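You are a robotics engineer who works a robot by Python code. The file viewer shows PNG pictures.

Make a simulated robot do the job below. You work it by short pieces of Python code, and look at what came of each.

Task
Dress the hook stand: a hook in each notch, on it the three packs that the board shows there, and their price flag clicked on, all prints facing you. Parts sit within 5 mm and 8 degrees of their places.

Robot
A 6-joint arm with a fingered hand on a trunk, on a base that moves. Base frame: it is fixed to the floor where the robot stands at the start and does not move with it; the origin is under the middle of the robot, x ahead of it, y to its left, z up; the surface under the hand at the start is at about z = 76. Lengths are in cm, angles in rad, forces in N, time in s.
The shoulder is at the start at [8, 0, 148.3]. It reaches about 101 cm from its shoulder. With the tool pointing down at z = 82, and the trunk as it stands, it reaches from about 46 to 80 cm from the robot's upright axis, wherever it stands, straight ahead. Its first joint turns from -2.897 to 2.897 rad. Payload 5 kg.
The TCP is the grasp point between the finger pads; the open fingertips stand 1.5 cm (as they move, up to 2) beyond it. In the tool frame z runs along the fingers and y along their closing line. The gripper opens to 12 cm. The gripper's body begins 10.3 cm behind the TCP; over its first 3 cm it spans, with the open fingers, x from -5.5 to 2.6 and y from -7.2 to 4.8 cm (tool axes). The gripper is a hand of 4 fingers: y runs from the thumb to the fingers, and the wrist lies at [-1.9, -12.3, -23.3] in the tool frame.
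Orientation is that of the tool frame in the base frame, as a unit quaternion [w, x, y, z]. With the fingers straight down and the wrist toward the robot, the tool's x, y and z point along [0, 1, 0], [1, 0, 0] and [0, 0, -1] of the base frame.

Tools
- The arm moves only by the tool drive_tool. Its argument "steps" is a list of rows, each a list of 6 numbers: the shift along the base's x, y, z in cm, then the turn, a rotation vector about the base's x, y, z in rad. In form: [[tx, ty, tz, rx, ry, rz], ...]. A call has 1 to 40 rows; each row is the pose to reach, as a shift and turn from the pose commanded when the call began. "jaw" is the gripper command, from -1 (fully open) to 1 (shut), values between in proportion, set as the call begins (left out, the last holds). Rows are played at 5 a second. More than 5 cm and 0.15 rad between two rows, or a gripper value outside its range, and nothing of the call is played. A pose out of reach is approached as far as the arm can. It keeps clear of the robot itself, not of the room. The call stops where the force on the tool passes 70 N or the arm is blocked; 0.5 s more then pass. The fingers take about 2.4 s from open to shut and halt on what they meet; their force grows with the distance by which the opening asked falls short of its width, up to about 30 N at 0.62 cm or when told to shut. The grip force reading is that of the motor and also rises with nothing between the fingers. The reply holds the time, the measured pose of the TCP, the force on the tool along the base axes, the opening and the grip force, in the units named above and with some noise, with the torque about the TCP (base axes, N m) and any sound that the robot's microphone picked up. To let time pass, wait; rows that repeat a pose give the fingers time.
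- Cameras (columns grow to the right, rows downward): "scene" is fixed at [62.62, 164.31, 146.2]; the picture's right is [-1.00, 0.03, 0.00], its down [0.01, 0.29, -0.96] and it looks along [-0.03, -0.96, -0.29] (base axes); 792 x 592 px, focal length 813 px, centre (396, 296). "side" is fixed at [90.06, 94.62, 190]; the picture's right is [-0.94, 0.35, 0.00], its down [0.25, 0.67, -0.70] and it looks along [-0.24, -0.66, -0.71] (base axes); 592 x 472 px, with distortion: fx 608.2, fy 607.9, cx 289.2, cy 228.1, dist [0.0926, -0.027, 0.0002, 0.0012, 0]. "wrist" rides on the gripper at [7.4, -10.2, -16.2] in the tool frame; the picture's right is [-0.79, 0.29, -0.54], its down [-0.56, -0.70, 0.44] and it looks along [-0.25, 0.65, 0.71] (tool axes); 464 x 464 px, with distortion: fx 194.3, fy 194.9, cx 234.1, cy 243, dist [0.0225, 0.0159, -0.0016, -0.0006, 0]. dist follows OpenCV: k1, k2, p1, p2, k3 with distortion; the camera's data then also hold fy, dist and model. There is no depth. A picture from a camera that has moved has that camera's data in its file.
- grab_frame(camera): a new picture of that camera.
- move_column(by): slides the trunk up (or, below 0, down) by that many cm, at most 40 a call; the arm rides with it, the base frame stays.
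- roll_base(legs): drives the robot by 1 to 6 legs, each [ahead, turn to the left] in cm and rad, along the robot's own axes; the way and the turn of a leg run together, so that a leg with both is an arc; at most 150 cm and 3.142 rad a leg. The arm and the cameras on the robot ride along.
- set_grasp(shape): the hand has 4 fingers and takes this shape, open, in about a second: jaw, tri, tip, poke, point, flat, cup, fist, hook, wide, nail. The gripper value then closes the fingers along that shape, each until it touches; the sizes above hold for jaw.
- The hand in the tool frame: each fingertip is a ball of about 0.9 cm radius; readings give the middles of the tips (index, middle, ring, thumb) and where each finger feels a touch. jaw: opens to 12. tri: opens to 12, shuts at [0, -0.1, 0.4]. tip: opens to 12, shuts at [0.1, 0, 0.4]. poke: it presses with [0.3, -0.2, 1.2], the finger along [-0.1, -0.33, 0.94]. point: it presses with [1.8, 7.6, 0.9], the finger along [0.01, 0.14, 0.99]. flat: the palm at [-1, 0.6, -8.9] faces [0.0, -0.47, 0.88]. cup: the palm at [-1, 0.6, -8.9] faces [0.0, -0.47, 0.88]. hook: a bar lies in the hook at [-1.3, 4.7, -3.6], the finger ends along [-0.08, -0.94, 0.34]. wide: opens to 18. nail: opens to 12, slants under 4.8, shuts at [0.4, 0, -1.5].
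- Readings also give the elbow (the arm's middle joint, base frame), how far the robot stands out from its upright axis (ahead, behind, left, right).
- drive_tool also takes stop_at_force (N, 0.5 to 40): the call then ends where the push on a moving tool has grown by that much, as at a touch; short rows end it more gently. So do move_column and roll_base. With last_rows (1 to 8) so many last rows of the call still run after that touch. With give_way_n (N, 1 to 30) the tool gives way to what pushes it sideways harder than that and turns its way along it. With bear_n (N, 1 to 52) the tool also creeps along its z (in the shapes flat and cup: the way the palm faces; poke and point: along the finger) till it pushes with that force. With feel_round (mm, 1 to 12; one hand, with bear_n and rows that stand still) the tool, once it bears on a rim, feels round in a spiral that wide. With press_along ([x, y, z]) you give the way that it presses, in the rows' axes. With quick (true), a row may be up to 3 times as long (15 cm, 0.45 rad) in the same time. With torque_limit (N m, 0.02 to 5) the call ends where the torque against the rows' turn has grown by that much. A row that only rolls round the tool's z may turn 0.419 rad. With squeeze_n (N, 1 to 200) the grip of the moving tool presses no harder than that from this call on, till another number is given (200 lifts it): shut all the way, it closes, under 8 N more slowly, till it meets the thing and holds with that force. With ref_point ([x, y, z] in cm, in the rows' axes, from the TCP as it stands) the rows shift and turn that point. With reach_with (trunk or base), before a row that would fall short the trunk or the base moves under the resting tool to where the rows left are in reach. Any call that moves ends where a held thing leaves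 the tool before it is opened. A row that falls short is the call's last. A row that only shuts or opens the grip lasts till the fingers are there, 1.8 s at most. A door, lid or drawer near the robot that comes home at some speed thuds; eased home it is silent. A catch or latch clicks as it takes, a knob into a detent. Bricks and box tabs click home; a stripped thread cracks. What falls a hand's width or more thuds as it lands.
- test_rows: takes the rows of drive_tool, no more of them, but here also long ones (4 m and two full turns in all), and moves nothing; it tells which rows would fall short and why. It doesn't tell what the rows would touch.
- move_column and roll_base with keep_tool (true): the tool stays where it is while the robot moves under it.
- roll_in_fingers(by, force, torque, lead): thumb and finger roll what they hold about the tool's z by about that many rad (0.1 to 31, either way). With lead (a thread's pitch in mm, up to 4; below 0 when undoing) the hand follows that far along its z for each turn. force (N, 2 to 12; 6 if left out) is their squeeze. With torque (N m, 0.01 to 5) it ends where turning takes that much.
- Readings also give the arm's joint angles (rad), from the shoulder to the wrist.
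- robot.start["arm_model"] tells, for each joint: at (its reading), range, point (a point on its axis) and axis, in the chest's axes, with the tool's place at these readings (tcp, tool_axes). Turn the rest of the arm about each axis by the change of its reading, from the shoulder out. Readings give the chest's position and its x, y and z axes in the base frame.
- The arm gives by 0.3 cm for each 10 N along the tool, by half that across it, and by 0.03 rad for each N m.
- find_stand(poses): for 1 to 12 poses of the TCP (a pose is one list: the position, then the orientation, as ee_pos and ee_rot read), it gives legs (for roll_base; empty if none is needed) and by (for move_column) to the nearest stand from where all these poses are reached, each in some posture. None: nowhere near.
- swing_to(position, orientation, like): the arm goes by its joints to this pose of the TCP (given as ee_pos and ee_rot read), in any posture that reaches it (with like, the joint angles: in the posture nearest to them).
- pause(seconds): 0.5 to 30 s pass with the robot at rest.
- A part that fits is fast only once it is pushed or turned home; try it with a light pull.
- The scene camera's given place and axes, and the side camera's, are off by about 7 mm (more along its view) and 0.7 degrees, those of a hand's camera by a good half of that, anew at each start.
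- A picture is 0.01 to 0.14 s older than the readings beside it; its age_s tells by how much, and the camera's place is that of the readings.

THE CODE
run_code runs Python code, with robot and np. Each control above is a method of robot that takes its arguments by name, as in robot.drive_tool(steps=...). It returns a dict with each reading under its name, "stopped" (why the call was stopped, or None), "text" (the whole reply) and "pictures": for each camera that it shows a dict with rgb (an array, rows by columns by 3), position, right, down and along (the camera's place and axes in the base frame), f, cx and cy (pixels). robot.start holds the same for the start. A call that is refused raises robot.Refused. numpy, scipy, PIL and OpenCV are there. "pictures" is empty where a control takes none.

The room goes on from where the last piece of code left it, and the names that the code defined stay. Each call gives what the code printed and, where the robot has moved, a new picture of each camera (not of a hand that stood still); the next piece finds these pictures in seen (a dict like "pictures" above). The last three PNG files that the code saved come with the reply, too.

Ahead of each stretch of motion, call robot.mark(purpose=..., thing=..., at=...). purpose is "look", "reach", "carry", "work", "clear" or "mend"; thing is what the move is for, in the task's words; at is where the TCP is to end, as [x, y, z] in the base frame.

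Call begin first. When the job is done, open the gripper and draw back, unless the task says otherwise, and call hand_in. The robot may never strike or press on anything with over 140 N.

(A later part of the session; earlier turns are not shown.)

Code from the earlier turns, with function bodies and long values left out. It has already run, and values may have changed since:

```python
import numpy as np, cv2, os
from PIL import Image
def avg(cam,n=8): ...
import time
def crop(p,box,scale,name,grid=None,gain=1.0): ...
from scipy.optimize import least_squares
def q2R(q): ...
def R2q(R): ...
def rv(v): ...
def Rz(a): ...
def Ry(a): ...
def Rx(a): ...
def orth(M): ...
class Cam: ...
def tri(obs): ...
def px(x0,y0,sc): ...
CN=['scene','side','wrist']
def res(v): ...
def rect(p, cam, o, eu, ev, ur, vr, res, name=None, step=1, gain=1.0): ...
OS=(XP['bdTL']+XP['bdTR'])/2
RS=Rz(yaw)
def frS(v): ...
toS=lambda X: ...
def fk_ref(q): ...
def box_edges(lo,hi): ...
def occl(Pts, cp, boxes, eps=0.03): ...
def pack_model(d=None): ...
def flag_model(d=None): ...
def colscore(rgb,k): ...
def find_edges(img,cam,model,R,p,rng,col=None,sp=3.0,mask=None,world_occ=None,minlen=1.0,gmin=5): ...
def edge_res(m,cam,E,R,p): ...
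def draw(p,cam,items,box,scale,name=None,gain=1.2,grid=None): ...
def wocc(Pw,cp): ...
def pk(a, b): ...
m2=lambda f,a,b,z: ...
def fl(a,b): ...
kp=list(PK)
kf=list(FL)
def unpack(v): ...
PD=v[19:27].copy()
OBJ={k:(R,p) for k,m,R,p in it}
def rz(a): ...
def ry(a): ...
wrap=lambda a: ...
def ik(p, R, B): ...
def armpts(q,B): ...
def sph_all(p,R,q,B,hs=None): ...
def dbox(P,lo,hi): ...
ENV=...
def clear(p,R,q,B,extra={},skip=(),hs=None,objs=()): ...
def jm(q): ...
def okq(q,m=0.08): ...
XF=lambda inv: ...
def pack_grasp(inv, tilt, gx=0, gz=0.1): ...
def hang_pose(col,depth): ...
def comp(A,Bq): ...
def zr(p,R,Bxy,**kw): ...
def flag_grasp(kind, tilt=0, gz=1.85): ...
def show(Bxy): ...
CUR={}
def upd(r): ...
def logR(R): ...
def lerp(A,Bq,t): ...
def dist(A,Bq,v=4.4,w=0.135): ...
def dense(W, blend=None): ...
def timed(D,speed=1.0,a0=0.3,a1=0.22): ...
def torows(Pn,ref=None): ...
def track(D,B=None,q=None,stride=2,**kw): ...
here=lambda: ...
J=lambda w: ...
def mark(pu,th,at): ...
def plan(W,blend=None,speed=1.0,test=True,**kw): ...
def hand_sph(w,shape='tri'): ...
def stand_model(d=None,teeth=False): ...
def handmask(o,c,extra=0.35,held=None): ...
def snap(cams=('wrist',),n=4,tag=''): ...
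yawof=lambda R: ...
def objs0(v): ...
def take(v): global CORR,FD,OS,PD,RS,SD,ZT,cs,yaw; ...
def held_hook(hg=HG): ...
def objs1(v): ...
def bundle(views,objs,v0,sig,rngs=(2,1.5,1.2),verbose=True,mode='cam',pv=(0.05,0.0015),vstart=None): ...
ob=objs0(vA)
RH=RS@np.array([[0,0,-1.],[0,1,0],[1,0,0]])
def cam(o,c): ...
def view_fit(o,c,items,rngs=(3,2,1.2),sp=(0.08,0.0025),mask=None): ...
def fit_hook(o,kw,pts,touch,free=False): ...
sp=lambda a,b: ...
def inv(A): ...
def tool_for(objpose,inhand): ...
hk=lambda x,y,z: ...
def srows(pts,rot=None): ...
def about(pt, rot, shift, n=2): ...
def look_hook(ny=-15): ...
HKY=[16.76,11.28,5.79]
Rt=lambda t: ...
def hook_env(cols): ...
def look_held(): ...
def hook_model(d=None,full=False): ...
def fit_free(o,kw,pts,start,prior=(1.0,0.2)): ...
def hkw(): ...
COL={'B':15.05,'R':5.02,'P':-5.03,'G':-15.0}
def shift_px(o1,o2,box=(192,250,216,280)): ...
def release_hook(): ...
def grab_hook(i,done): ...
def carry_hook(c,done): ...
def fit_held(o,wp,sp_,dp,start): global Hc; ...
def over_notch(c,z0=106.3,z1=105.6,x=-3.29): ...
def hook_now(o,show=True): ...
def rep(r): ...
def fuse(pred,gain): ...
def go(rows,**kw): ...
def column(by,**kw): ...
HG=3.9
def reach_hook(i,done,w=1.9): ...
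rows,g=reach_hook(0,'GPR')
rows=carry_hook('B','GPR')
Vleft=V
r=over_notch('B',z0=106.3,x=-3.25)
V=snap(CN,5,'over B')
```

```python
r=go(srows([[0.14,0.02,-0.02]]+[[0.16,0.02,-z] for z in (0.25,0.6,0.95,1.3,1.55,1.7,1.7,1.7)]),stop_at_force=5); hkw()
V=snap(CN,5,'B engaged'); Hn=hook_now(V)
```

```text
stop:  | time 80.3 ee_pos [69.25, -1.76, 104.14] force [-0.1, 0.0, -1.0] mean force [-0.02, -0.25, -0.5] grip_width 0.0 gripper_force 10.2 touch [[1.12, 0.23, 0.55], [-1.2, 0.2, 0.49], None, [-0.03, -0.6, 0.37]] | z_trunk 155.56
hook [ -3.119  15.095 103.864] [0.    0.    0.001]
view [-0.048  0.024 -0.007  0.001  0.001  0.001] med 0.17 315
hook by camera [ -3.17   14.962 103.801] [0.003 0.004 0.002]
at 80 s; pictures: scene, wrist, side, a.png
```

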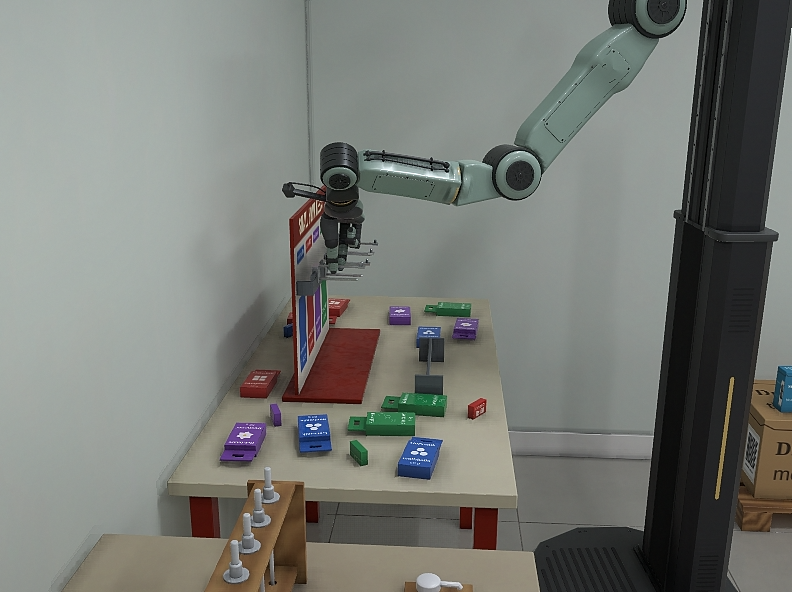

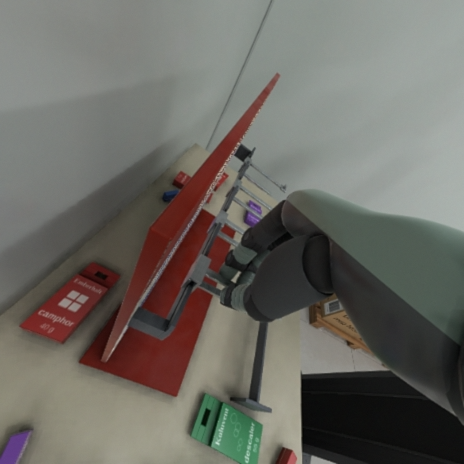

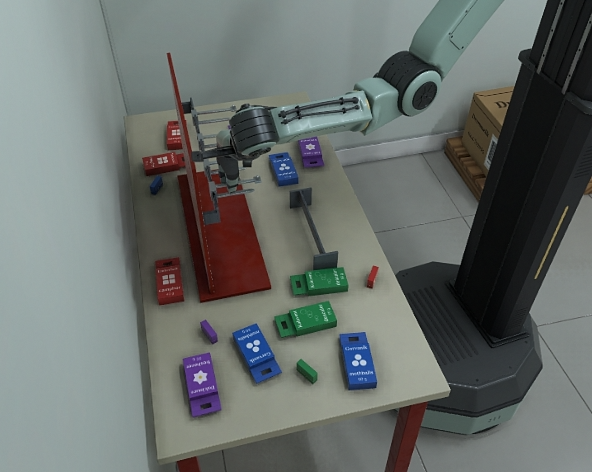

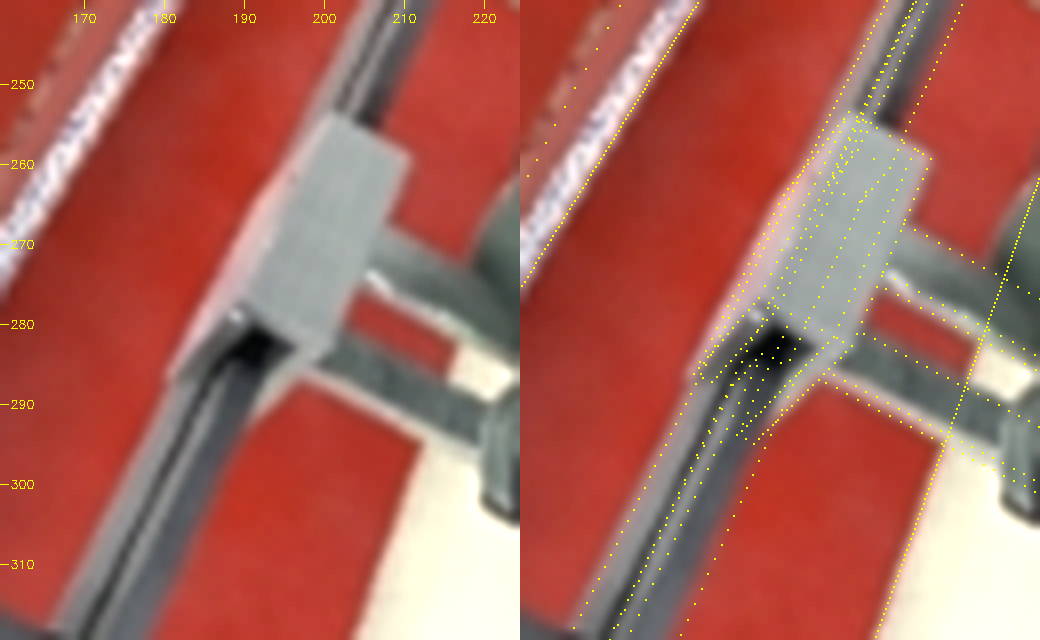

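```python
r=go(srows([[-0.02,0.02,-z] for z in (0.2,0.5,0.85,1.2,1.45,1.6,1.68)]),stop_at_force=5); h=hkw()
assert abs(h[2]-102.15)<0.2
release_hook()
V=snap(CN,8,'hooks in')
HOOKP={c:(RS@ry(-0.03),frS([-3.22,COL[c],102.15])) for c in 'BRPG'}
it=[(hook_model(None,True),*HOOKP[c]) for c in 'BRPG']
a=crop(V['scene'],(305,228,385,292),8,None,10,1.3); b=draw(V['scene'],cam(V,'scene'),it,(305,228,385,292),8,None,1.3); Image.fromarray(np.hstack([a,b])).save('a.png')
k=view_fit(V,'wrist',[ob[k] for k in ['S','R1','G2']])
a=crop(V['wrist'],(185,150,300,310),5,None,10,1.6); b=draw(V['wrist'],k,it,(185,150,300,310),5,None,1.6); Image.fromarray(np.hstack([a,b])).save('b.png')
```

```text
stop:  | time 82.0 ee_pos [69.17, -1.74, 102.53] force [0.1, -0.2, 0.4] grip_width 0.0 gripper_force 9.7 touch [[1.24, 0.19, 0.5], [-1.15, 0.16, 0.47], None, [0.02, -0.56, 0.47]] | z_trunk 155.56
hook [ -3.147  15.119 102.184] [0.    0.001 0.001]
stop:  | time 84.0 ee_pos [69.18, -1.86, 102.42] force [-0.2, 0.3, 0.5] mean force [-0.23, -0.31, -0.16] grip_width 3.15 gripper_force 0.1 | z_trunk 155.56
view [-0.101 -0.016  0.061  0.002  0.001  0.001] med 0.16 610
at 84 s; pictures: scene, wrist, side, a.png, b.png
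```

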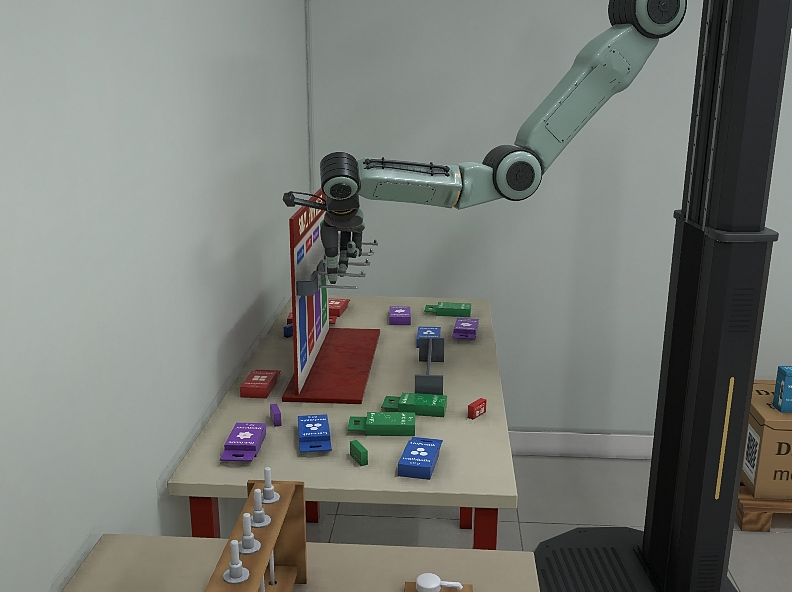

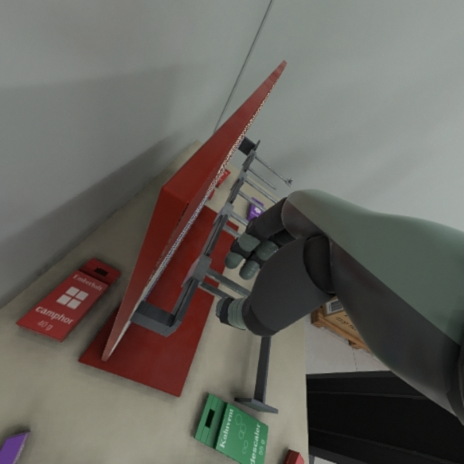

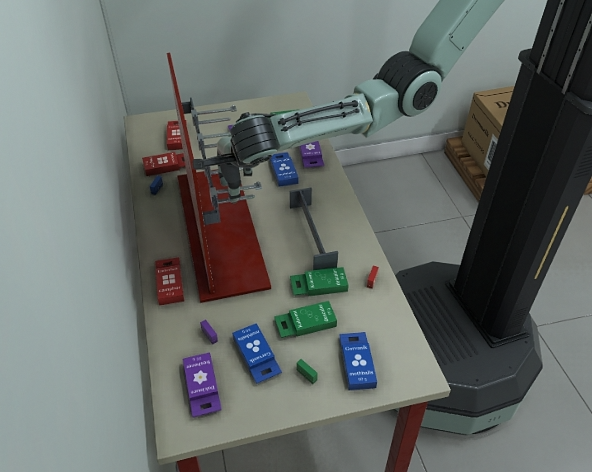

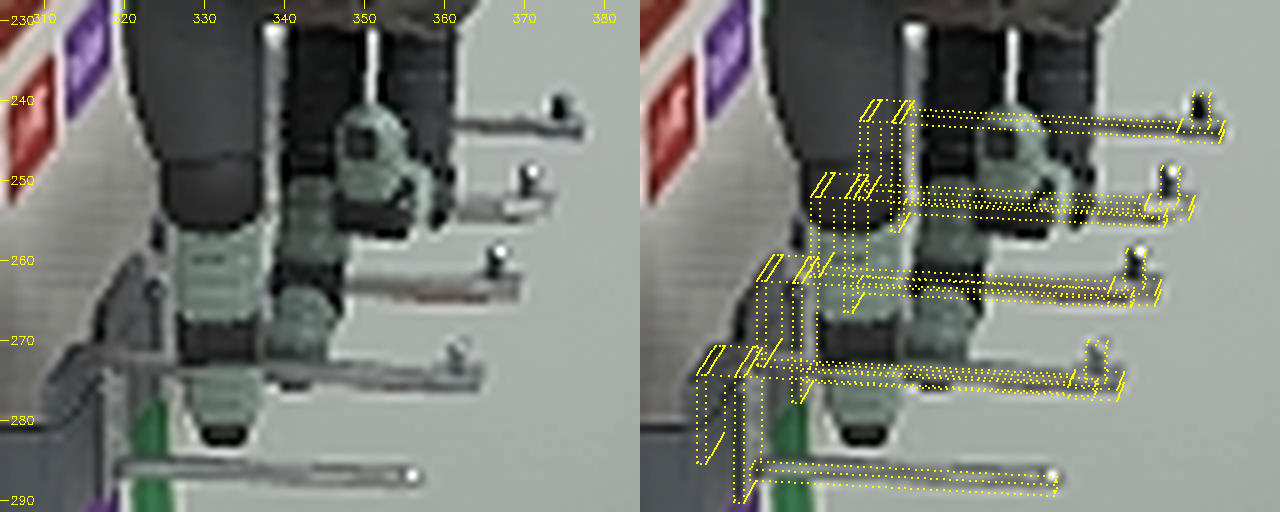

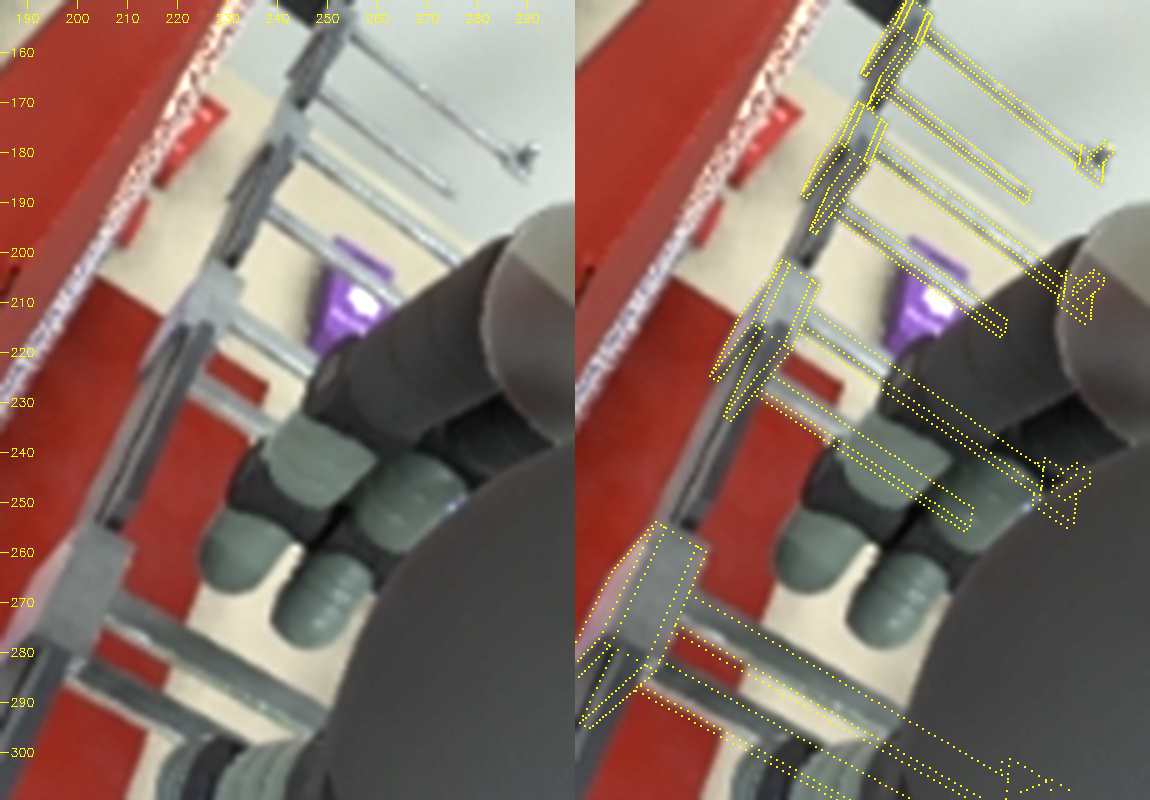

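```python
ONT=set(kp+kf)            # things still on the table
HUNG={c:[] for c in 'BRPG'}  # tab positions along the prong
FLAGON=set()
PITCH=-0.025
def prong_z(sx): return 102.15-2.98+PITCH*(-3.22-sx)
SLOT=PD[0]/2+PD[5]
DEPTH=[-4.75,-7.3,-9.85]
def env(skip=(),hung=None,ont=None):
    Bx={k:(np.eye(3),np.array(lo,float),np.array(hi,float),np.zeros(3)) for k,(lo,hi) in ENV.items()}
    def add(k,lo,hi): Bx[k]=(np.eye(3),np.array(lo,float),np.array(hi,float),np.zeros(3))
    for c in 'BRPG':
        y=COL[c]; add('arm'+c,[-12.3,y-.4,101.6],[-3,y+.4,102.2]); add('stud'+c,[-13.65,y-.9,101.55],[-12.3,y+.9,102.95]); add('prong'+c,[-11.9,y-.4,98.8],[-3,y+.4,99.3])
        h=(HUNG if hung is None else hung)[c]
        if h: add('hung'+c,[min(h)-1.2,y-2.9,87.2],[max(h)+1.2,y+2.9,96.8]); add('tabs'+c,[min(h)-.15,y-2.9,96.8],[max(h)+.15,y+2.9,100.3])
        if c in FLAGON: add('flag'+c,[-13.7,y-2.4,101.9],[-12.2,y+2.4,104.75])
    for k in (ONT if ont is None else ont):
        R,p=OBJ[k]; Rr=RS.T@R
        if len(k)==2: Bx[k]=(Rr,np.array([-4.72,-2.87,-1.18]),np.array([4.72,2.87,1.18]),toS(p)); Bx[k+'t']=(Rr,np.array([4.72,-2.87,-.15]),np.array([8.25,2.87,.15]),toS(p))
        else: Bx['f'+k]=(Rr,np.array([-.7,-2.4,0]),np.array([.7,2.4,2.8]),toS(p))
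    ks=[k for k in Bx if k not in skip]
    return ks,np.array([Bx[k][0] for k in ks]),np.array([Bx[k][1] for k in ks]),np.array([Bx[k][2] for k in ks]),np.array([Bx[k][3] for k in ks])
def clear2(p,R,q,B,E,hs,nheld=0):
    A,nh=sph_all(p,R,q,B,hs); P=toS(A[:,:3]); ks,Rr,lo,hi,o=E
    Q=np.einsum('bnj,bjk->bnk',P[None]-o[:,None],Rr); d=np.maximum(lo[:,None]-Q,Q-hi[:,None]); D=np.sqrt((np.maximum(d,0)**2).sum(2))+np.minimum(d.max(2),0)-A[:,3]
    if ks[0]=='table':
        D[0,[0,1,5,6,15,16]]+=2.0
        if nheld: D[0,nh-nheld:nh]+=1.5
    D[:,nh:]-=0.7
    i=np.unravel_index(D.argmin(),D.shape); m,k=D[i],'%s/%d'%(ks[i[0]],i[1])
    Q=(A[:,:3]-np.array([B[0],B[1],0]))@rz(B[2]); c=(dbox(Q,[-22,-11,0],[-4,11,160])-A[:,3]).min()
    if c<m: m,k=c,'column'
    S_,E_,F_,W_=armpts(q,B); H=A[:nh]; u=(W_-F_)/np.linalg.norm(W_-F_); t=np.clip((H[:,:3]-F_)@u,-8,19)
    c=(np.linalg.norm(H[:,:3]-F_-t[:,None]*u,axis=1)-H[:,3]-3.2)[np.r_[0:18,30:min(32,nh)]].min()
    if c<m: m,k=c,'self'
    return m,k
def trk(D,B,q,E,hs,nheld=0,stride=1):
    q=q.copy(); mj=(9,0,0); mc=(99,'',0); ms=9; L=0; cl=[]
    for i in list(range(0,len(D)-1,stride))+[len(D)-1]:
        R,p=D[i]; so=ik(p,R,B)
        if not so: return dict(ok=False,why='reach',at=round(i/len(D),2),score=-9,q=q)
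        qn=min([q+wrap(s_-q) for s_ in so],key=lambda s_:abs(s_-q).sum()); L+=abs(qn-q).max(); q=qn
        m=jm(q); m[2]=min(m[2],q[2]-0.3)
        if m.min()<mj[0]: mj=(round(m.min(),3),int(m.argmin()),round(i/len(D),2))
        ms=min(ms,abs(q[4])); c,k=clear2(p,R,q,B,E,hs,nheld); cl.append(c)
        if c<mc[0]: mc=(round(c,2),k,round(i/len(D),2))
    cl=np.array(cl); n=len(cl); mid=cl[int(n*.22):int(n*.8)+1].min()
    return dict(ok=mj[0]>0.03 and mc[0]>0 and ms>0.2,joint=mj,clear=mc,mid=round(mid,1),sing=round(ms,2),L=round(L,2),q=q.round(2),score=min(mj[0]/0.15,mc[0]/0.6,mid/2.5,(ms-0.15)/0.3))
def held_pack(G,w=5.9):
    Ri,pi_=inv(G); S=[(*(pi_+Ri@np.array([x,y,0])),1.2) for x in (-3.5,0,3.5) for y in (-1.7,1.7)]+[(*(pi_+Ri@np.array([x,y,0])),0.3) for x in (6.3,8) for y in (-2.6,0,2.6)]+[(*(pi_+Ri@np.array([-4.4,y,z])),0.3) for y in (-2.6,2.6) for z in (-.9,.9)]
    return np.vstack([hand_sph(w),S]),len(S)
def hang_pose(c,sx,dz=0.0): return RH,frS([sx,COL[c],prong_z(max(sx,-11.9))+dz-SLOT])
PRE=-14.6
def search(start,q0,B,head,tail,E,hs,nheld=0,n=60,seed=0,bl=(0.5,0.5),via0=None):
    # head and tail are fixed poses; one free via pose between them
    rs=np.random.RandomState(seed); A=head[-1] if head else start; Z=tail[0]; best=None; x=np.zeros(6) if via0 is None else np.array(via0,float); sg=np.array([5,5,5,.25,.25,.25])
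    for i in range(n):
        y=x if i==0 else x+sg*rs.randn(6)*(1 if best[0]<0.6 else 0.35)
        m=lerp(A,Z,0.5); W=head+[(rv(y[3:])@m[0],m[1]+RS@y[:3])]+tail; blend=[bl[0]]*len(head)+[0.5]+[bl[1]]*(len(tail)-1)
        D=dense([start]+W,blend); t=trk(D,B,q0,E,hs,nheld,stride=3); Ls=sum(dist(D[j],D[j+1]) for j in range(len(D)-1))
        c=min(t['score'],1)-0.012*Ls-0.003*np.linalg.norm(y/sg)
        if best is None or c>best[1]: best=(t['score'],c,W,blend,t,Ls); x=y
        if i>=12 and best[0]>=0.99 and i>n//2: break
    return best[2],best[3],best[4],best[5]
def up(P_,d): return P_[0],P_[1]+np.array([0,0,d])
GR={'G1':(1,0.1,0,0.1),'G3':(0,0.1,0,0.1),'G2':(1,0.28,3.75,0.25),'P3':(0,0.1,0,0.1),'P2':(1,0.05,0,0.1),'P1':(0,0,0,0.1),'B3':(1,0.05,0,0.1),'B2':(1,0.1,0,0.1),'B1':(0,0.1,0,0.1)}
t0=time.time()
for zt in (124,130):
  B=(0,0,0,zt)
  for k,g in GR.items():
    G=pack_grasp(*g); gp=comp(OBJ[k],G); so=[q for q in ik(gp[1],gp[0],B) if q[4]<0]
    if not so: print(zt,k,'no reach'); continue
    hs,nhd=held_pack(G); E=env(ont=ONT-{k})
    W,bl,t,Ls=search(gp,so[0],B,[up(gp,7)],[comp(hang_pose(k[0],PRE-4),G),comp(hang_pose(k[0],PRE),G)],E,hs,nhd,n=24)
    dp=DEPTH[2 if k=='G2' else 0]; t2=trk(dense([comp(hang_pose(k[0],PRE),G),comp(hang_pose(k[0],dp,-.37),G)]),B,t['q'],env(ont=ONT-{k}),hand_sph(7.2),stride=3)
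    print(zt,k,'rows %.0f'%Ls,{a:t[a] for a in t if a not in('ok','L')},'| in:',t2.get('joint'),t2.get('clear'),t2.get('sing'))
print(time.time()-t0)
```

```text
124 G1 rows 15 {'joint': (0.019, 4, 0.12), 'clear': (-1.96, 'self', 0.03), 'mid': -1.8, 'sing': 1.58, 'q': array([ 1.  ,  0.29,  1.7 ,  1.49, -1.58, -2.66]), 'score': -3.2666666666666666} | in: (0.264, 5, 0.93) (1.9, 'prongG/11', 0.86) 1.44
124 G3 rows 13 {'joint': (0.263, 4, 0.21), 'clear': (1.3, 'studG/42', 0.99), 'mid': 3.9, 'sing': 0.52, 'q': array([ 0.51, -0.11,  2.08, -0.48, -0.53,  1.95]), 'score': 1.2268660952617447} | in: (0.491, 2, 0.0) (3.84, 'board/0', 0.93) 0.53
124 G2 rows 16 {'joint': (-0.122, 4, 0.08), 'clear': (-2.19, 'self', 0.0), 'mid': -1.5, 'sing': 1.53, 'q': array([ 0.98,  0.38,  1.81,  1.37, -1.68, -2.35]), 'score': -3.65} | in: (0.328, 4, 0.0) (0.25, 'studG/11', 0.86) 1.61
124 P3 rows 20 {'joint': (0.207, 4, 0.07), 'clear': (0.57, 'column', 0.93), 'mid': 2.8, 'sing': 0.71, 'q': array([ 0.2 , -0.17,  2.13, -0.92, -0.72,  2.34]), 'score': 0.95} | in: (0.431, 2, 0.0) (2.97, 'column', 0.0) 0.72
124 P2 rows 18 {'joint': (0.356, 5, 0.99), 'clear': (1.3, 'studP/42', 0.99), 'mid': 2.3, 'sing': 0.79, 'q': array([ 0.85,  0.11,  1.91,  1.46, -1.43, -2.65]), 'score': 0.9376636457105232} | in: (0.302, 5, 0.93) (2.13, 'prongP/11', 0.86) 1.29
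124 P1 rows 18 {'joint': (0.392, 2, 0.0), 'clear': (-0.14, 'column', 0.92), 'mid': 0.5, 'sing': 0.62, 'q': array([ 0.2 , -0.18,  2.07, -1.09, -0.63,  2.57]), 'score': -0.23333333333333336} | in: (0.389, 5, 0.93) (2.46, 'column', 0.0) 0.63
124 B3 rows 17 {'joint': (0.212, 4, 0.08), 'clear': (1.25, 'P3t/15', 0.0), 'mid': 2.0, 'sing': 0.76, 'q': array([ 0.35, -0.12,  2.17,  1.17, -1.  , -2.5 ]), 'score': 0.7904589713643143} | in: (0.392, 2, 0.0) (1.56, 'rack/30', 0.43) 0.94
124 B2 rows 19 {'joint': (0.153, 2, 0.69), 'clear': (1.3, 'studB/42', 0.99), 'mid': 2.5, 'sing': 0.98, 'q': array([ 0.35, -0.11,  2.2 ,  1.12, -1.04, -2.41]), 'score': 1.0195962555736682} | in: (0.37, 2, 0.0) (1.9, 'prongB/11', 0.86) 0.98
124 B1 rows 18 {'joint': (0.369, 5, 0.96), 'clear': (1.3, 'studB/42', 0.99), 'mid': 2.6, 'sing': 1.02, 'q': array([-0.42, -0.06,  2.03, -1.33, -1.24,  2.63]), 'score': 1.0526646107990267} | in: (0.359, 5, 0.93) (3.84, 'board/0', 0.93) 1.13
130 G1 rows 17 {'joint': (0.144, 4, 0.1), 'clear': (-1.73, 'self', 0.05), 'mid': -0.8, 'sing': 1.41, 'q': array([ 1.  ,  0.26,  1.57,  1.49, -1.56, -2.82]), 'score': -2.8833333333333333} | in: (0.099, 5, 0.93) (1.9, 'prongG/11', 0.86) 1.42
130 G3 rows 13 {'joint': (0.402, 4, 0.21), 'clear': (1.3, 'studG/42', 0.99), 'mid': 2.5, 'sing': 0.36, 'q': array([ 0.51, -0.14,  1.92, -0.69, -0.38,  2.18]), 'score': 0.7040563185477512} | in: (0.611, 5, 0.93) (3.84, 'board/0', 0.93) 0.38
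130 G2 rows 15 {'joint': (-0.021, 4, 0.09), 'clear': (-2.47, 'self', 0.03), 'mid': -1.6, 'sing': 1.65, 'q': array([ 0.98,  0.32,  1.71,  1.36, -1.65, -2.51]), 'score': -4.116666666666667} | in: (0.36, 4, 0.0) (0.25, 'studG/11', 0.86) 1.57
130 P3 rows 19 {'joint': (0.349, 4, 0.14), 'clear': (-0.46, 'column', 0.95), 'mid': -0.2, 'sing': 0.57, 'q': array([ 0.2 , -0.2 ,  1.98, -1.11, -0.62,  2.59]), 'score': -0.7666666666666667} | in: (0.383, 5, 0.93) (1.83, 'column', 0.0) 0.62
130 P2 rows 17 {'joint': (0.182, 5, 0.99), 'clear': (1.3, 'studP/42', 0.99), 'mid': 2.5, 'sing': 0.96, 'q': array([ 0.85,  0.07,  1.78,  1.48, -1.41, -2.82]), 'score': 1.0092385966241266} | in: (0.13, 5, 0.93) (2.13, 'prongP/11', 0.86) 1.27
130 P1 rows 20 {'joint': (-0.022, 2, 0.0), 'clear': (-0.7, 'column', 0.93), 'mid': 0.3, 'sing': 0.56, 'q': array([ 0.2 , -0.2 ,  1.91, -1.34, -0.56,  2.87]), 'score': -1.1666666666666667} | in: (0.101, 5, 0.93) (1.75, 'column', 0.0) 0.56
130 B3 rows 22 {'joint': (0.28, 5, 0.97), 'clear': (0.87, 'column', 0.87), 'mid': 1.1, 'sing': 0.94, 'q': array([ 0.35, -0.17,  2.03,  1.29, -0.94, -2.71]), 'score': 0.459950097081537} | in: (0.288, 5, 0.93) (1.56, 'rack/30', 0.43) 0.88
130 B2 rows 21 {'joint': (0.374, 2, 0.77), 'clear': (1.25, 'column', 0.89), 'mid': 2.2, 'sing': 0.95, 'q': array([ 0.35, -0.15,  2.06,  1.23, -0.97, -2.61]), 'score': 0.8620625843312226} | in: (0.387, 5, 0.93) (1.9, 'prongB/11', 0.86) 0.91
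130 B1 rows 18 {'joint': (0.183, 5, 0.96), 'clear': (1.3, 'studB/42', 0.99), 'mid': 2.6, 'sing': 0.9, 'q': array([-0.42, -0.09,  1.88, -1.4 , -1.2 ,  2.81]), 'score': 1.0526646107990267} | in: (0.172, 5, 0.93) (3.84, 'board/0', 0.93) 1.09
53.5660457611084
at 84 s; pictures: none, as the robot has not moved
```

```python
def evalk(k,g,zt,depth,n=14,B=None,ont=None,hung=None):
    B=(0,0,0,zt) if B is None else B; ont=ONT if ont is None else ont
    G=pack_grasp(*g); gp=comp(OBJ[k],G); so=[q for q in ik(gp[1],gp[0],B) if q[4]<0]
    if not so: print(zt,k,g,'no reach'); return
    hs,nhd=held_pack(G); E=env(ont=ont-{k},hung=hung); c=clear2(gp[1],gp[0],so[0],B,E,hand_sph(6.8))
    if c[0]<-0.5 or jm(so[0]).min()<0.03: print(zt,k,g,'pick',np.round(c[0],2),c[1],jm(so[0]).min().round(2)); return
    W,bl,t,Ls=search(gp,so[0],B,[up(gp,6)],[comp(hang_pose(k[0],PRE-3),G),comp(hang_pose(k[0],PRE),G)],E,hs,nhd,n=n)
    t2=trk(dense([comp(hang_pose(k[0],PRE),G),comp(hang_pose(k[0],depth,-.37),G)]),B,t['q'],E,hand_sph(7.2),stride=3)
    print(zt,k,g,'pick',np.round(c[0],2),c[1],'rows %.0f'%Ls,t.get('joint'),t.get('clear'),t.get('sing'),t['q'],'| in:',t2.get('joint'),t2.get('clear'),t2.get('sing'))
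for zt in (138,142,146):
    for g in [(0,0,0,.1),(0,0.2,0,.1),(1,0,0,.1)]: evalk('G1',g,zt,DEPTH[0])
    for g in [(1,0.15,3.75,.2),(1,0.28,3.75,.25)]: evalk('G2',g,zt,DEPTH[2],ont=ONT-{'G1'})
    for g in [(0,0.,0,.1),(0,0.3,0,.1)]: evalk('G3',g,zt,DEPTH[1])
kk=view_fit(Vleft,'wrist',[ob[k] for k in ['S','R1','G2']])
a=rect(Vleft['wrist'],kk,[*OS[:2],81.85],-RS[:,1],RS[:,0],(-30,-14),(-17,-33),36,None,1,1.4); b=rect(Vleft['wrist'],kk,[*OS[:2],78.26],-RS[:,1],RS[:,0],(-30,-14),(-17,-33),36,None,1,1.4); Image.fromarray(np.hstack([a,b])).save('a.png'); print(toS(kk.p))
```

```text
138 G1 (0, 0, 0, 0.1) pick 0.95 G2/6 rows 14 (-0.514, 5, 0.95) (-1.25, 'column', 0.76) 0.23 [ 0.51 -0.12  1.61 -1.92 -0.25  3.5 ] | in: (-0.497, 5, 0.0) (2.73, 'rackR/32', 0.93) 0.25
138 G1 (0, 0.2, 0, 0.1) pick 1.17 G2/6 rows 17 (-0.062, 4, 0.1) (-0.15, 'plate/46', 0.45) 0.31 [ 0.51 -0.14  1.76 -0.86 -0.32  2.32] | in: (0.466, 5, 0.93) (3.7, 'prongG/19', 0.93) 0.32
138 G1 (1, 0, 0, 0.1) pick 0.88 self rows 13 (-0.185, 5, 0.99) (-0.26, 'self', 0.18) 1.48 [ 1.    0.26  1.27  1.57 -1.55 -3.19] | in: (-0.302, 5, 0.93) (2.37, 'prongG/11', 0.86) 1.41
138 G2 (1, 0.15, 3.75, 0.2) pick -0.76 self 0.3
138 G2 (1, 0.28, 3.75, 0.25) pick -1.6 studB/32 0.24
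138 G3 (0, 0.0, 0, 0.1) pick 2.32 table/0 rows 13 (-0.523, 5, 0.94) (-0.63, 'B3t/33', 0.57) 0.18 [ 0.51 -0.12  1.61 -1.92 -0.25  3.5 ] | in: (-0.497, 5, 0.0) (2.68, 'rackR/32', 0.9) 0.25
138 G3 (0, 0.3, 0, 0.1) pick 1.99 table/0 rows 13 (0.519, 4, 0.21) (1.3, 'studG/42', 0.99) 0.43 [ 0.51 -0.13  1.82 -0.63 -0.45  2.03] | in: (0.746, 2, 0.0) (4.48, 'prongG/18', 0.9) 0.45
142 G1 (0, 0, 0, 0.1) pick 0.95 G2/6 rows 14 (-0.902, 5, 0.95) (-3.03, 'column', 0.73) 0.3 [ 0.51 -0.1   1.46 -2.28 -0.31  3.87] | in: (-0.872, 5, 0.0) (2.73, 'rackR/32', 0.93) 0.31
142 G1 (0, 0.2, 0, 0.1) pick 1.17 G2/6 rows 15 (0.041, 4, 0.14) (1.3, 'studG/42', 0.99) 0.24 [ 0.51 -0.12  1.63 -1.19 -0.26  2.67] | in: (0.146, 5, 0.93) (3.7, 'prongG/19', 0.93) 0.26
142 G1 (1, 0, 0, 0.1) pick 1.84 self rows 13 (-0.316, 5, 0.99) (0.7, 'self', 0.18) 1.42 [ 1.    0.28  1.11  1.58 -1.55 -3.32] | in: (-0.47, 5, 0.93) (2.37, 'prongG/11', 0.86) 1.41
142 G2 (1, 0.15, 3.75, 0.2) pick 0.03 studB/32 rows 16 (0.006, 5, 0.99) (-0.81, 'self', 0.14) 1.43 [ 1.    0.25  1.37  1.45 -1.55 -3.  ] | in: (-0.034, 5, 0.86) (0.94, 'studG/11', 0.86) 1.47
142 G2 (1, 0.28, 3.75, 0.25) pick -1.6 studB/32 0.34
142 G3 (0, 0.0, 0, 0.1) pick 2.32 table/0 rows 14 (0.766, 4, 0.2) (1.3, 'studG/42', 0.99) 0.07 [ 0.51 -0.1   1.46  0.86  0.31  0.73] | in: (0.958, 2, 0.9) (2.68, 'rackR/32', 0.9) 0.31
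142 G3 (0, 0.3, 0, 0.1) pick 1.99 table/0 rows 13 (0.585, 2, 0.0) (1.3, 'studG/42', 0.99) 0.34 [ 0.51 -0.12  1.7  -0.81 -0.36  2.23] | in: (0.607, 5, 0.9) (4.48, 'prongG/18', 0.9) 0.36
146 G1 (0, 0, 0, 0.1) pick 0.95 G2/6 rows 14 (-1.145, 5, 0.95) (-1.98, 'column', 0.73) 0.38 [ 0.51 -0.06  1.29 -2.51 -0.41  4.12] | in: (-1.118, 5, 0.0) (2.73, 'rackR/32', 0.93) 0.41
146 G1 (0, 0.2, 0, 0.1) no reach
146 G1 (1, 0, 0, 0.1) pick 2.11 studB/32 rows 13 (-0.466, 5, 0.99) (0.91, 'rackL/44', 0.28) 1.35 [ 1.    0.33  0.91  1.58 -1.55 -3.47] | in: None None None
146 G2 (1, 0.15, 3.75, 0.2) pick 0.03 studB/32 rows 14 (-0.117, 5, 0.99) (-0.45, 'rackL/32', 0.16) 1.41 [ 1.    0.27  1.23  1.45 -1.54 -3.12] | in: (-0.163, 5, 0.86) (0.94, 'studG/11', 0.86) 1.46
146 G2 (1, 0.28, 3.75, 0.25) pick -1.6 studB/32 0.45
146 G3 (0, 0.0, 0, 0.1) pick 2.32 table/0 rows 14 (0.726, 2, 0.0) (1.3, 'studG/42', 0.99) 0.08 [ 0.51 -0.06  1.29  0.63  0.41  0.98] | in: (0.768, 2, 0.9) (2.68, 'rackR/32', 0.9) 0.41
146 G3 (0, 0.3, 0, 0.1) pick 1.99 table/0 rows 13 (0.349, 2, 0.0) (1.3, 'studG/42', 0.99) 0.27 [ 0.51 -0.11  1.56 -1.1  -0.29  2.54] | in: (0.306, 5, 0.9) (4.48, 'prongG/18', 0.9) 0.29
view [-0.006  0.036  0.066  0.001 -0.001  0.001] med 0.15 529
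[ -2.175  26.404 122.743]
at 84 s; pictures: a.png
```

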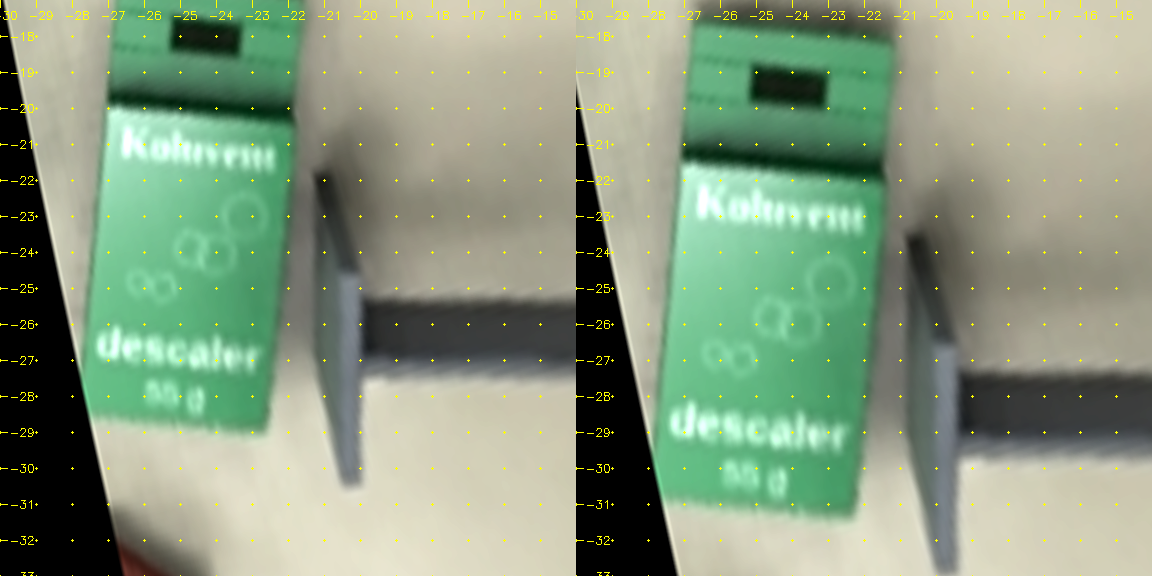

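```python
ENV['rackL']=([-30.55,19.95,76],[-24.55,20.55,81.9]); ENV['rack']=([-27.6,-3.5,76],[-26.9,20.5,82.1])
def hang_pose(c,sx,dz=0.0,tau=0.0):
    R=RS@ry(tau)@RS.T@RH; return R,frS([sx,COL[c],prong_z(max(sx,-11.9))+dz])-R@np.array([SLOT,0,0])
def evalk(k,g,zt,depth,n=14,B=None,ont=None,hung=None,tau=0,lift=4):
    B=(0,0,0,zt) if B is None else B; ont=ONT if ont is None else ont
    G=pack_grasp(*g); gp=comp(OBJ[k],G); so=[q for q in ik(gp[1],gp[0],B) if q[4]<0]
    if not so: print(zt,k,g,'no reach'); return
    hs,nhd=held_pack(G); E=env(ont=ont-{k},hung=hung); c=clear2(gp[1],gp[0],so[0],B,E,hand_sph(6.8))
    if c[0]<-0.5 or jm(so[0]).min()<0.03: print(zt,k,g,'pick',np.round(c[0],2),c[1],jm(so[0]).min().round(2)); return
    W,bl,t,Ls=search(gp,so[0],B,[up(gp,lift)],[comp(hang_pose(k[0],PRE-3,0,tau),G),comp(hang_pose(k[0],PRE,0,tau),G)],E,hs,nhd,n=n)
    t2=trk(dense([comp(hang_pose(k[0],PRE,0,tau),G),comp(hang_pose(k[0],depth,-.37),G)]),B,t['q'],E,hand_sph(7.2),stride=3)
    print(zt,k,g,'pick',np.round(c[0],2),c[1],so[0][[2,4]].round(2),'rows %.0f'%Ls,t.get('joint'),t.get('clear'),t.get('sing'),t['q'],'| in:',t2.get('joint'),t2.get('clear'),t2.get('sing'))
G2old=OBJ['G2']; G2new=(RS@rz(0.25),frS([-26.6,29.6,OBJ['G2'][1][2]])); OBJ['G2']=G2new
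for zt in (140,142,144):
    for t in (0.2,0.3):
        OBJ['G2']=G2old; evalk('G1',(0,t,0,.1),zt,DEPTH[0],n=20)
        OBJ['G2']=G2new; evalk('G2',(0,t,0,.1),zt,DEPTH[1],ont=ONT-{'G1'},n=20)
        OBJ['G2']=G2old; G=pack_grasp(0,t*0.5,4.9,0.0); gp=comp(G2old,G); so=[q for q in ik(gp[1],gp[0],(0,0,0,zt)) if q[4]<0][0]; print('   slide grip',so.round(2),clear2(gp[1],gp[0],so,(0,0,0,zt),env(ont=ONT-{'G1','G2'}),hand_sph(6.6)))
```

```text
140 G1 (0, 0.2, 0, 0.1) pick 1.17 G2/6 [ 0.66 -1.87] rows 15 (0.024, 4, 0.12) (1.13, 'G2/44', 0.18) 0.27 [ 0.51 -0.13  1.7  -1.01 -0.29  2.48] | in: (0.317, 5, 0.93) (3.7, 'prongG/19', 0.93) 0.29
140 G2 (0, 0.2, 0, 0.1) pick 1.61 rackL/7 0.01
   slide grip [-0.4   0.44  1.13 -0.52 -1.98  2.02] (-0.24496842785011907, 'rackL/12')
140 G1 (0, 0.3, 0, 0.1) pick 1.3 G2/6 [ 0.26 -1.74] rows 13 (-0.044, 2, 0.0) (1.3, 'studG/42', 0.99) 0.39 [ 0.51 -0.13  1.76 -0.71 -0.4   2.12] | in: (0.675, 5, 0.93) (2.76, 'prongG/19', 0.93) 0.4
140 G2 (0, 0.3, 0, 0.1) pick 1.73 rackL/7 -0.02
   slide grip [-0.38  0.47  1.08 -0.5  -1.99  2.  ] (-0.17251218321660633, 'rackL/12')
142 G1 (0, 0.2, 0, 0.1) pick 1.17 G2/6 [ 0.5  -1.77] rows 13 (0.06, 4, 0.13) (1.3, 'studG/42', 0.99) 0.24 [ 0.51 -0.12  1.63 -1.19 -0.26  2.67] | in: (0.146, 5, 0.93) (3.7, 'prongG/19', 0.93) 0.26
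142 G2 (0, 0.2, 0, 0.1) pick 1.61 rackL/7 [ 1.18 -1.95] rows 16 (-0.043, 4, 0.17) (-0.1, 'prongP/42', 0.72) 0.24 [ 0.51 -0.12  1.63 -1.19 -0.26  2.67] | in: (0.192, 5, 0.9) (4.96, 'column', 0.0) 0.26
   slide grip [-0.4   0.45  1.05 -0.51 -1.93  2.05] (-0.24496842785011907, 'rackL/12')
142 G1 (0, 0.3, 0, 0.1) no reach
142 G2 (0, 0.3, 0, 0.1) pick 1.73 rackL/7 [ 1.06 -1.97] rows 15 (-0.04, 4, 0.09) (0.64, 'studB/30', 0.65) 0.35 [ 0.51 -0.12  1.7  -0.81 -0.36  2.23] | in: (0.607, 5, 0.9) (4.48, 'prongG/18', 0.9) 0.36
   slide grip [-0.38  0.48  1.   -0.49 -1.94  2.03] (-0.17251218321660633, 'rackL/12')
144 G1 (0, 0.2, 0, 0.1) no reach
144 G2 (0, 0.2, 0, 0.1) pick 1.61 rackL/7 [ 1.1  -1.89] rows 16 (-0.001, 4, 0.22) (-0.03, 'prongP/43', 0.72) 0.23 [ 0.51 -0.11  1.56 -1.41 -0.25  2.9 ] | in: (-0.002, 5, 0.9) (5.16, 'prongG/3', 0.9) 0.25
   slide grip [-0.4   0.46  0.97 -0.49 -1.87  2.09] (-0.24496842785011907, 'rackL/12')
144 G1 (0, 0.3, 0, 0.1) no reach
144 G2 (0, 0.3, 0, 0.1) pick 1.73 rackL/7 [ 0.98 -1.91] rows 14 (-0.0, 4, 0.13) (0.18, 'rackL/44', 0.23) 0.3 [ 0.51 -0.12  1.63 -0.94 -0.32  2.37] | in: (0.469, 5, 0.9) (4.48, 'prongG/18', 0.9) 0.32
   slide grip [-0.38  0.5   0.91 -0.48 -1.87  2.07] (-0.17251218321660633, 'rackL/12')
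at 84 s; pictures: none, as the robot has not moved
```

```python
OBJ['G2']=G2old
def pack_grasp(inv_,tilt,gx=0,gz=0.1):
    R=ry(tilt)@XF(inv_); return R,np.array([gx,0,gz])-R@np.array([0,-0.1,0.42])
def plan2(W,blend,E,hs,nheld=0,speed=1.0,test=True):
    D=dense([here()]+list(W),blend); rows=torows(timed(D,speed)); t=trk(D,CUR['B'],CUR['q'],E,hs,nheld,stride=2)
    print(len(rows),'rows',{a:t[a] for a in t if a not in('ok','L')}); CUR['plan']=t; CUR['short']=False
    if test:
        tr=robot.test_rows(steps=rows[:40])
        if 'would fall short' in tr: print('   SHORT',tr['would fall short']); CUR['short']=True
    return rows
def safe(c=0.2): assert not CUR['short'] and 'clear' in CUR['plan'] and CUR['plan']['clear'][0]>c and CUR['plan']['joint'][0]>0.015
NAME={'G':'descaler pack','B':'mothballs pack','R':'camphor pack','P':'freshener pack'}
K='G1'; G=pack_grasp(0,0.2,0,0.1); gp=comp(OBJ[K],G); dz=CUR['B'][3]-141.8
W,bl,t,Ls=search(here(),CUR['q'],CUR['B'],[up(here(),3.8)],[up(gp,3.5+dz)],env(),hand_sph(7),n=40,bl=(0.4,0.5))
rows=plan2(W,bl,env(),hand_sph(7)); safe()
mark('reach',NAME[K[0]],gp[1])
r=go(rows,jaw=J(7.2),squeeze_n=12)
r=column(-dz); print(CUR['p']-up(gp,3.5)[1])
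def fit_pack(o,k,pose,key,free=(0,1,5),rngs=(3,2,1.2),sp=(1.0,0.15),fixed=(),occ=None):
    # pose of one pack or flag from the hand picture (and fixed cameras); free: indices of the shift (own axes) and turn that may vary
    model=pack_model() if len(key)==2 else flag_model(); x=np.zeros(6); free=list(free); sg=np.array([sp[0]]*3+[sp[1]]*3)
    vs=[(o['wrist']['rgb'].astype(np.float32),k,handmask(o,'wrist'))]+[(o[c]['rgb'].astype(np.float32),cam(o,c),handmask(o,c)) for c in fixed]
    P_=lambda x:(pose[0]@rv(x[3:]),pose[1]+pose[0]@x[:3])
    for rng in rngs:
        M=[find_edges(im,c,model,*P_(x),rng if i==0 else min(rng,1.5),key[0],2.0,m,occ) for i,(im,c,m) in enumerate(vs)]
        def f(y,raw=False):
            z=x.copy(); z[free]=y; r=np.concatenate([edge_res(e,c,model[0],*P_(z))/(0.3 if i==0 else 0.45) for i,(e,(im,c,m)) in enumerate(zip(M,vs))])
            if raw: return r
            return np.r_[np.sign(r)*np.sqrt(np.log1p(r*r/2.25)*2.25)*0.5,y/sg[free]]
        s=least_squares(f,x[free]); x[free]=s.x
    r=f(s.x,True); print('fit',key,x.round(3),'sd',np.sqrt(np.diag(np.linalg.inv(s.jac.T@s.jac))).round(3),'n',[0 if e is None else len(e['idx']) for e in M],'med',round(float(np.median(abs(r))*0.3),2))
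    return P_(x)
def show(o,k,items,name='a.png',pad=14,sc=4,gain=1.4,extra=()):
    P_=np.vstack([p+m[0].reshape(-1,3)@R.T for m,R,p in items[:1]]+[np.array(e)[None] for e in extra]); u=k.proj(P_); lo=np.clip(u.min(0)-pad,0,440).astype(int); hi=np.clip(u.max(0)+pad,20,464).astype(int)
    sc=min(sc,620/max(hi-lo)); return draw(o['wrist'],k,items,(*lo,*hi),sc,name,gain)
V=snap(('wrist',),3,'pre '+K); k=cam(V,'wrist'); Pn=fit_pack(V,k,OBJ[K],K); show(V,k,[(pack_model(),*Pn)]);
```

```text
11 rows {'joint': (0.066, 4, 0.98), 'clear': (1.7, 'bar/0', 0.0), 'mid': 2.3, 'sing': 1.83, 'q': array([-0.53,  0.68,  0.77, -0.46, -1.94,  2.03]), 'score': 0.44000000000000006}
stop:  | time 86.7 ee_pos [57.88, 19.04, 94.9] force [0.0, -0.2, 0.4] grip_width 7.05 gripper_force 0.2 | z_trunk 155.56
stop:  | time 88.8 ee_pos [57.8, 18.95, 81.12] force [0.1, -0.6, -0.4] grip_width 7.05 gripper_force 0.1 | z_trunk 141.88
[-0.086  0.02   0.029]
fit G1 [ 0.063  0.053  0.     0.     0.    -0.006] sd [0.012 0.012 0.003] n [166] med 0.14
at 89 s; pictures: scene, wrist, side, a.png
```

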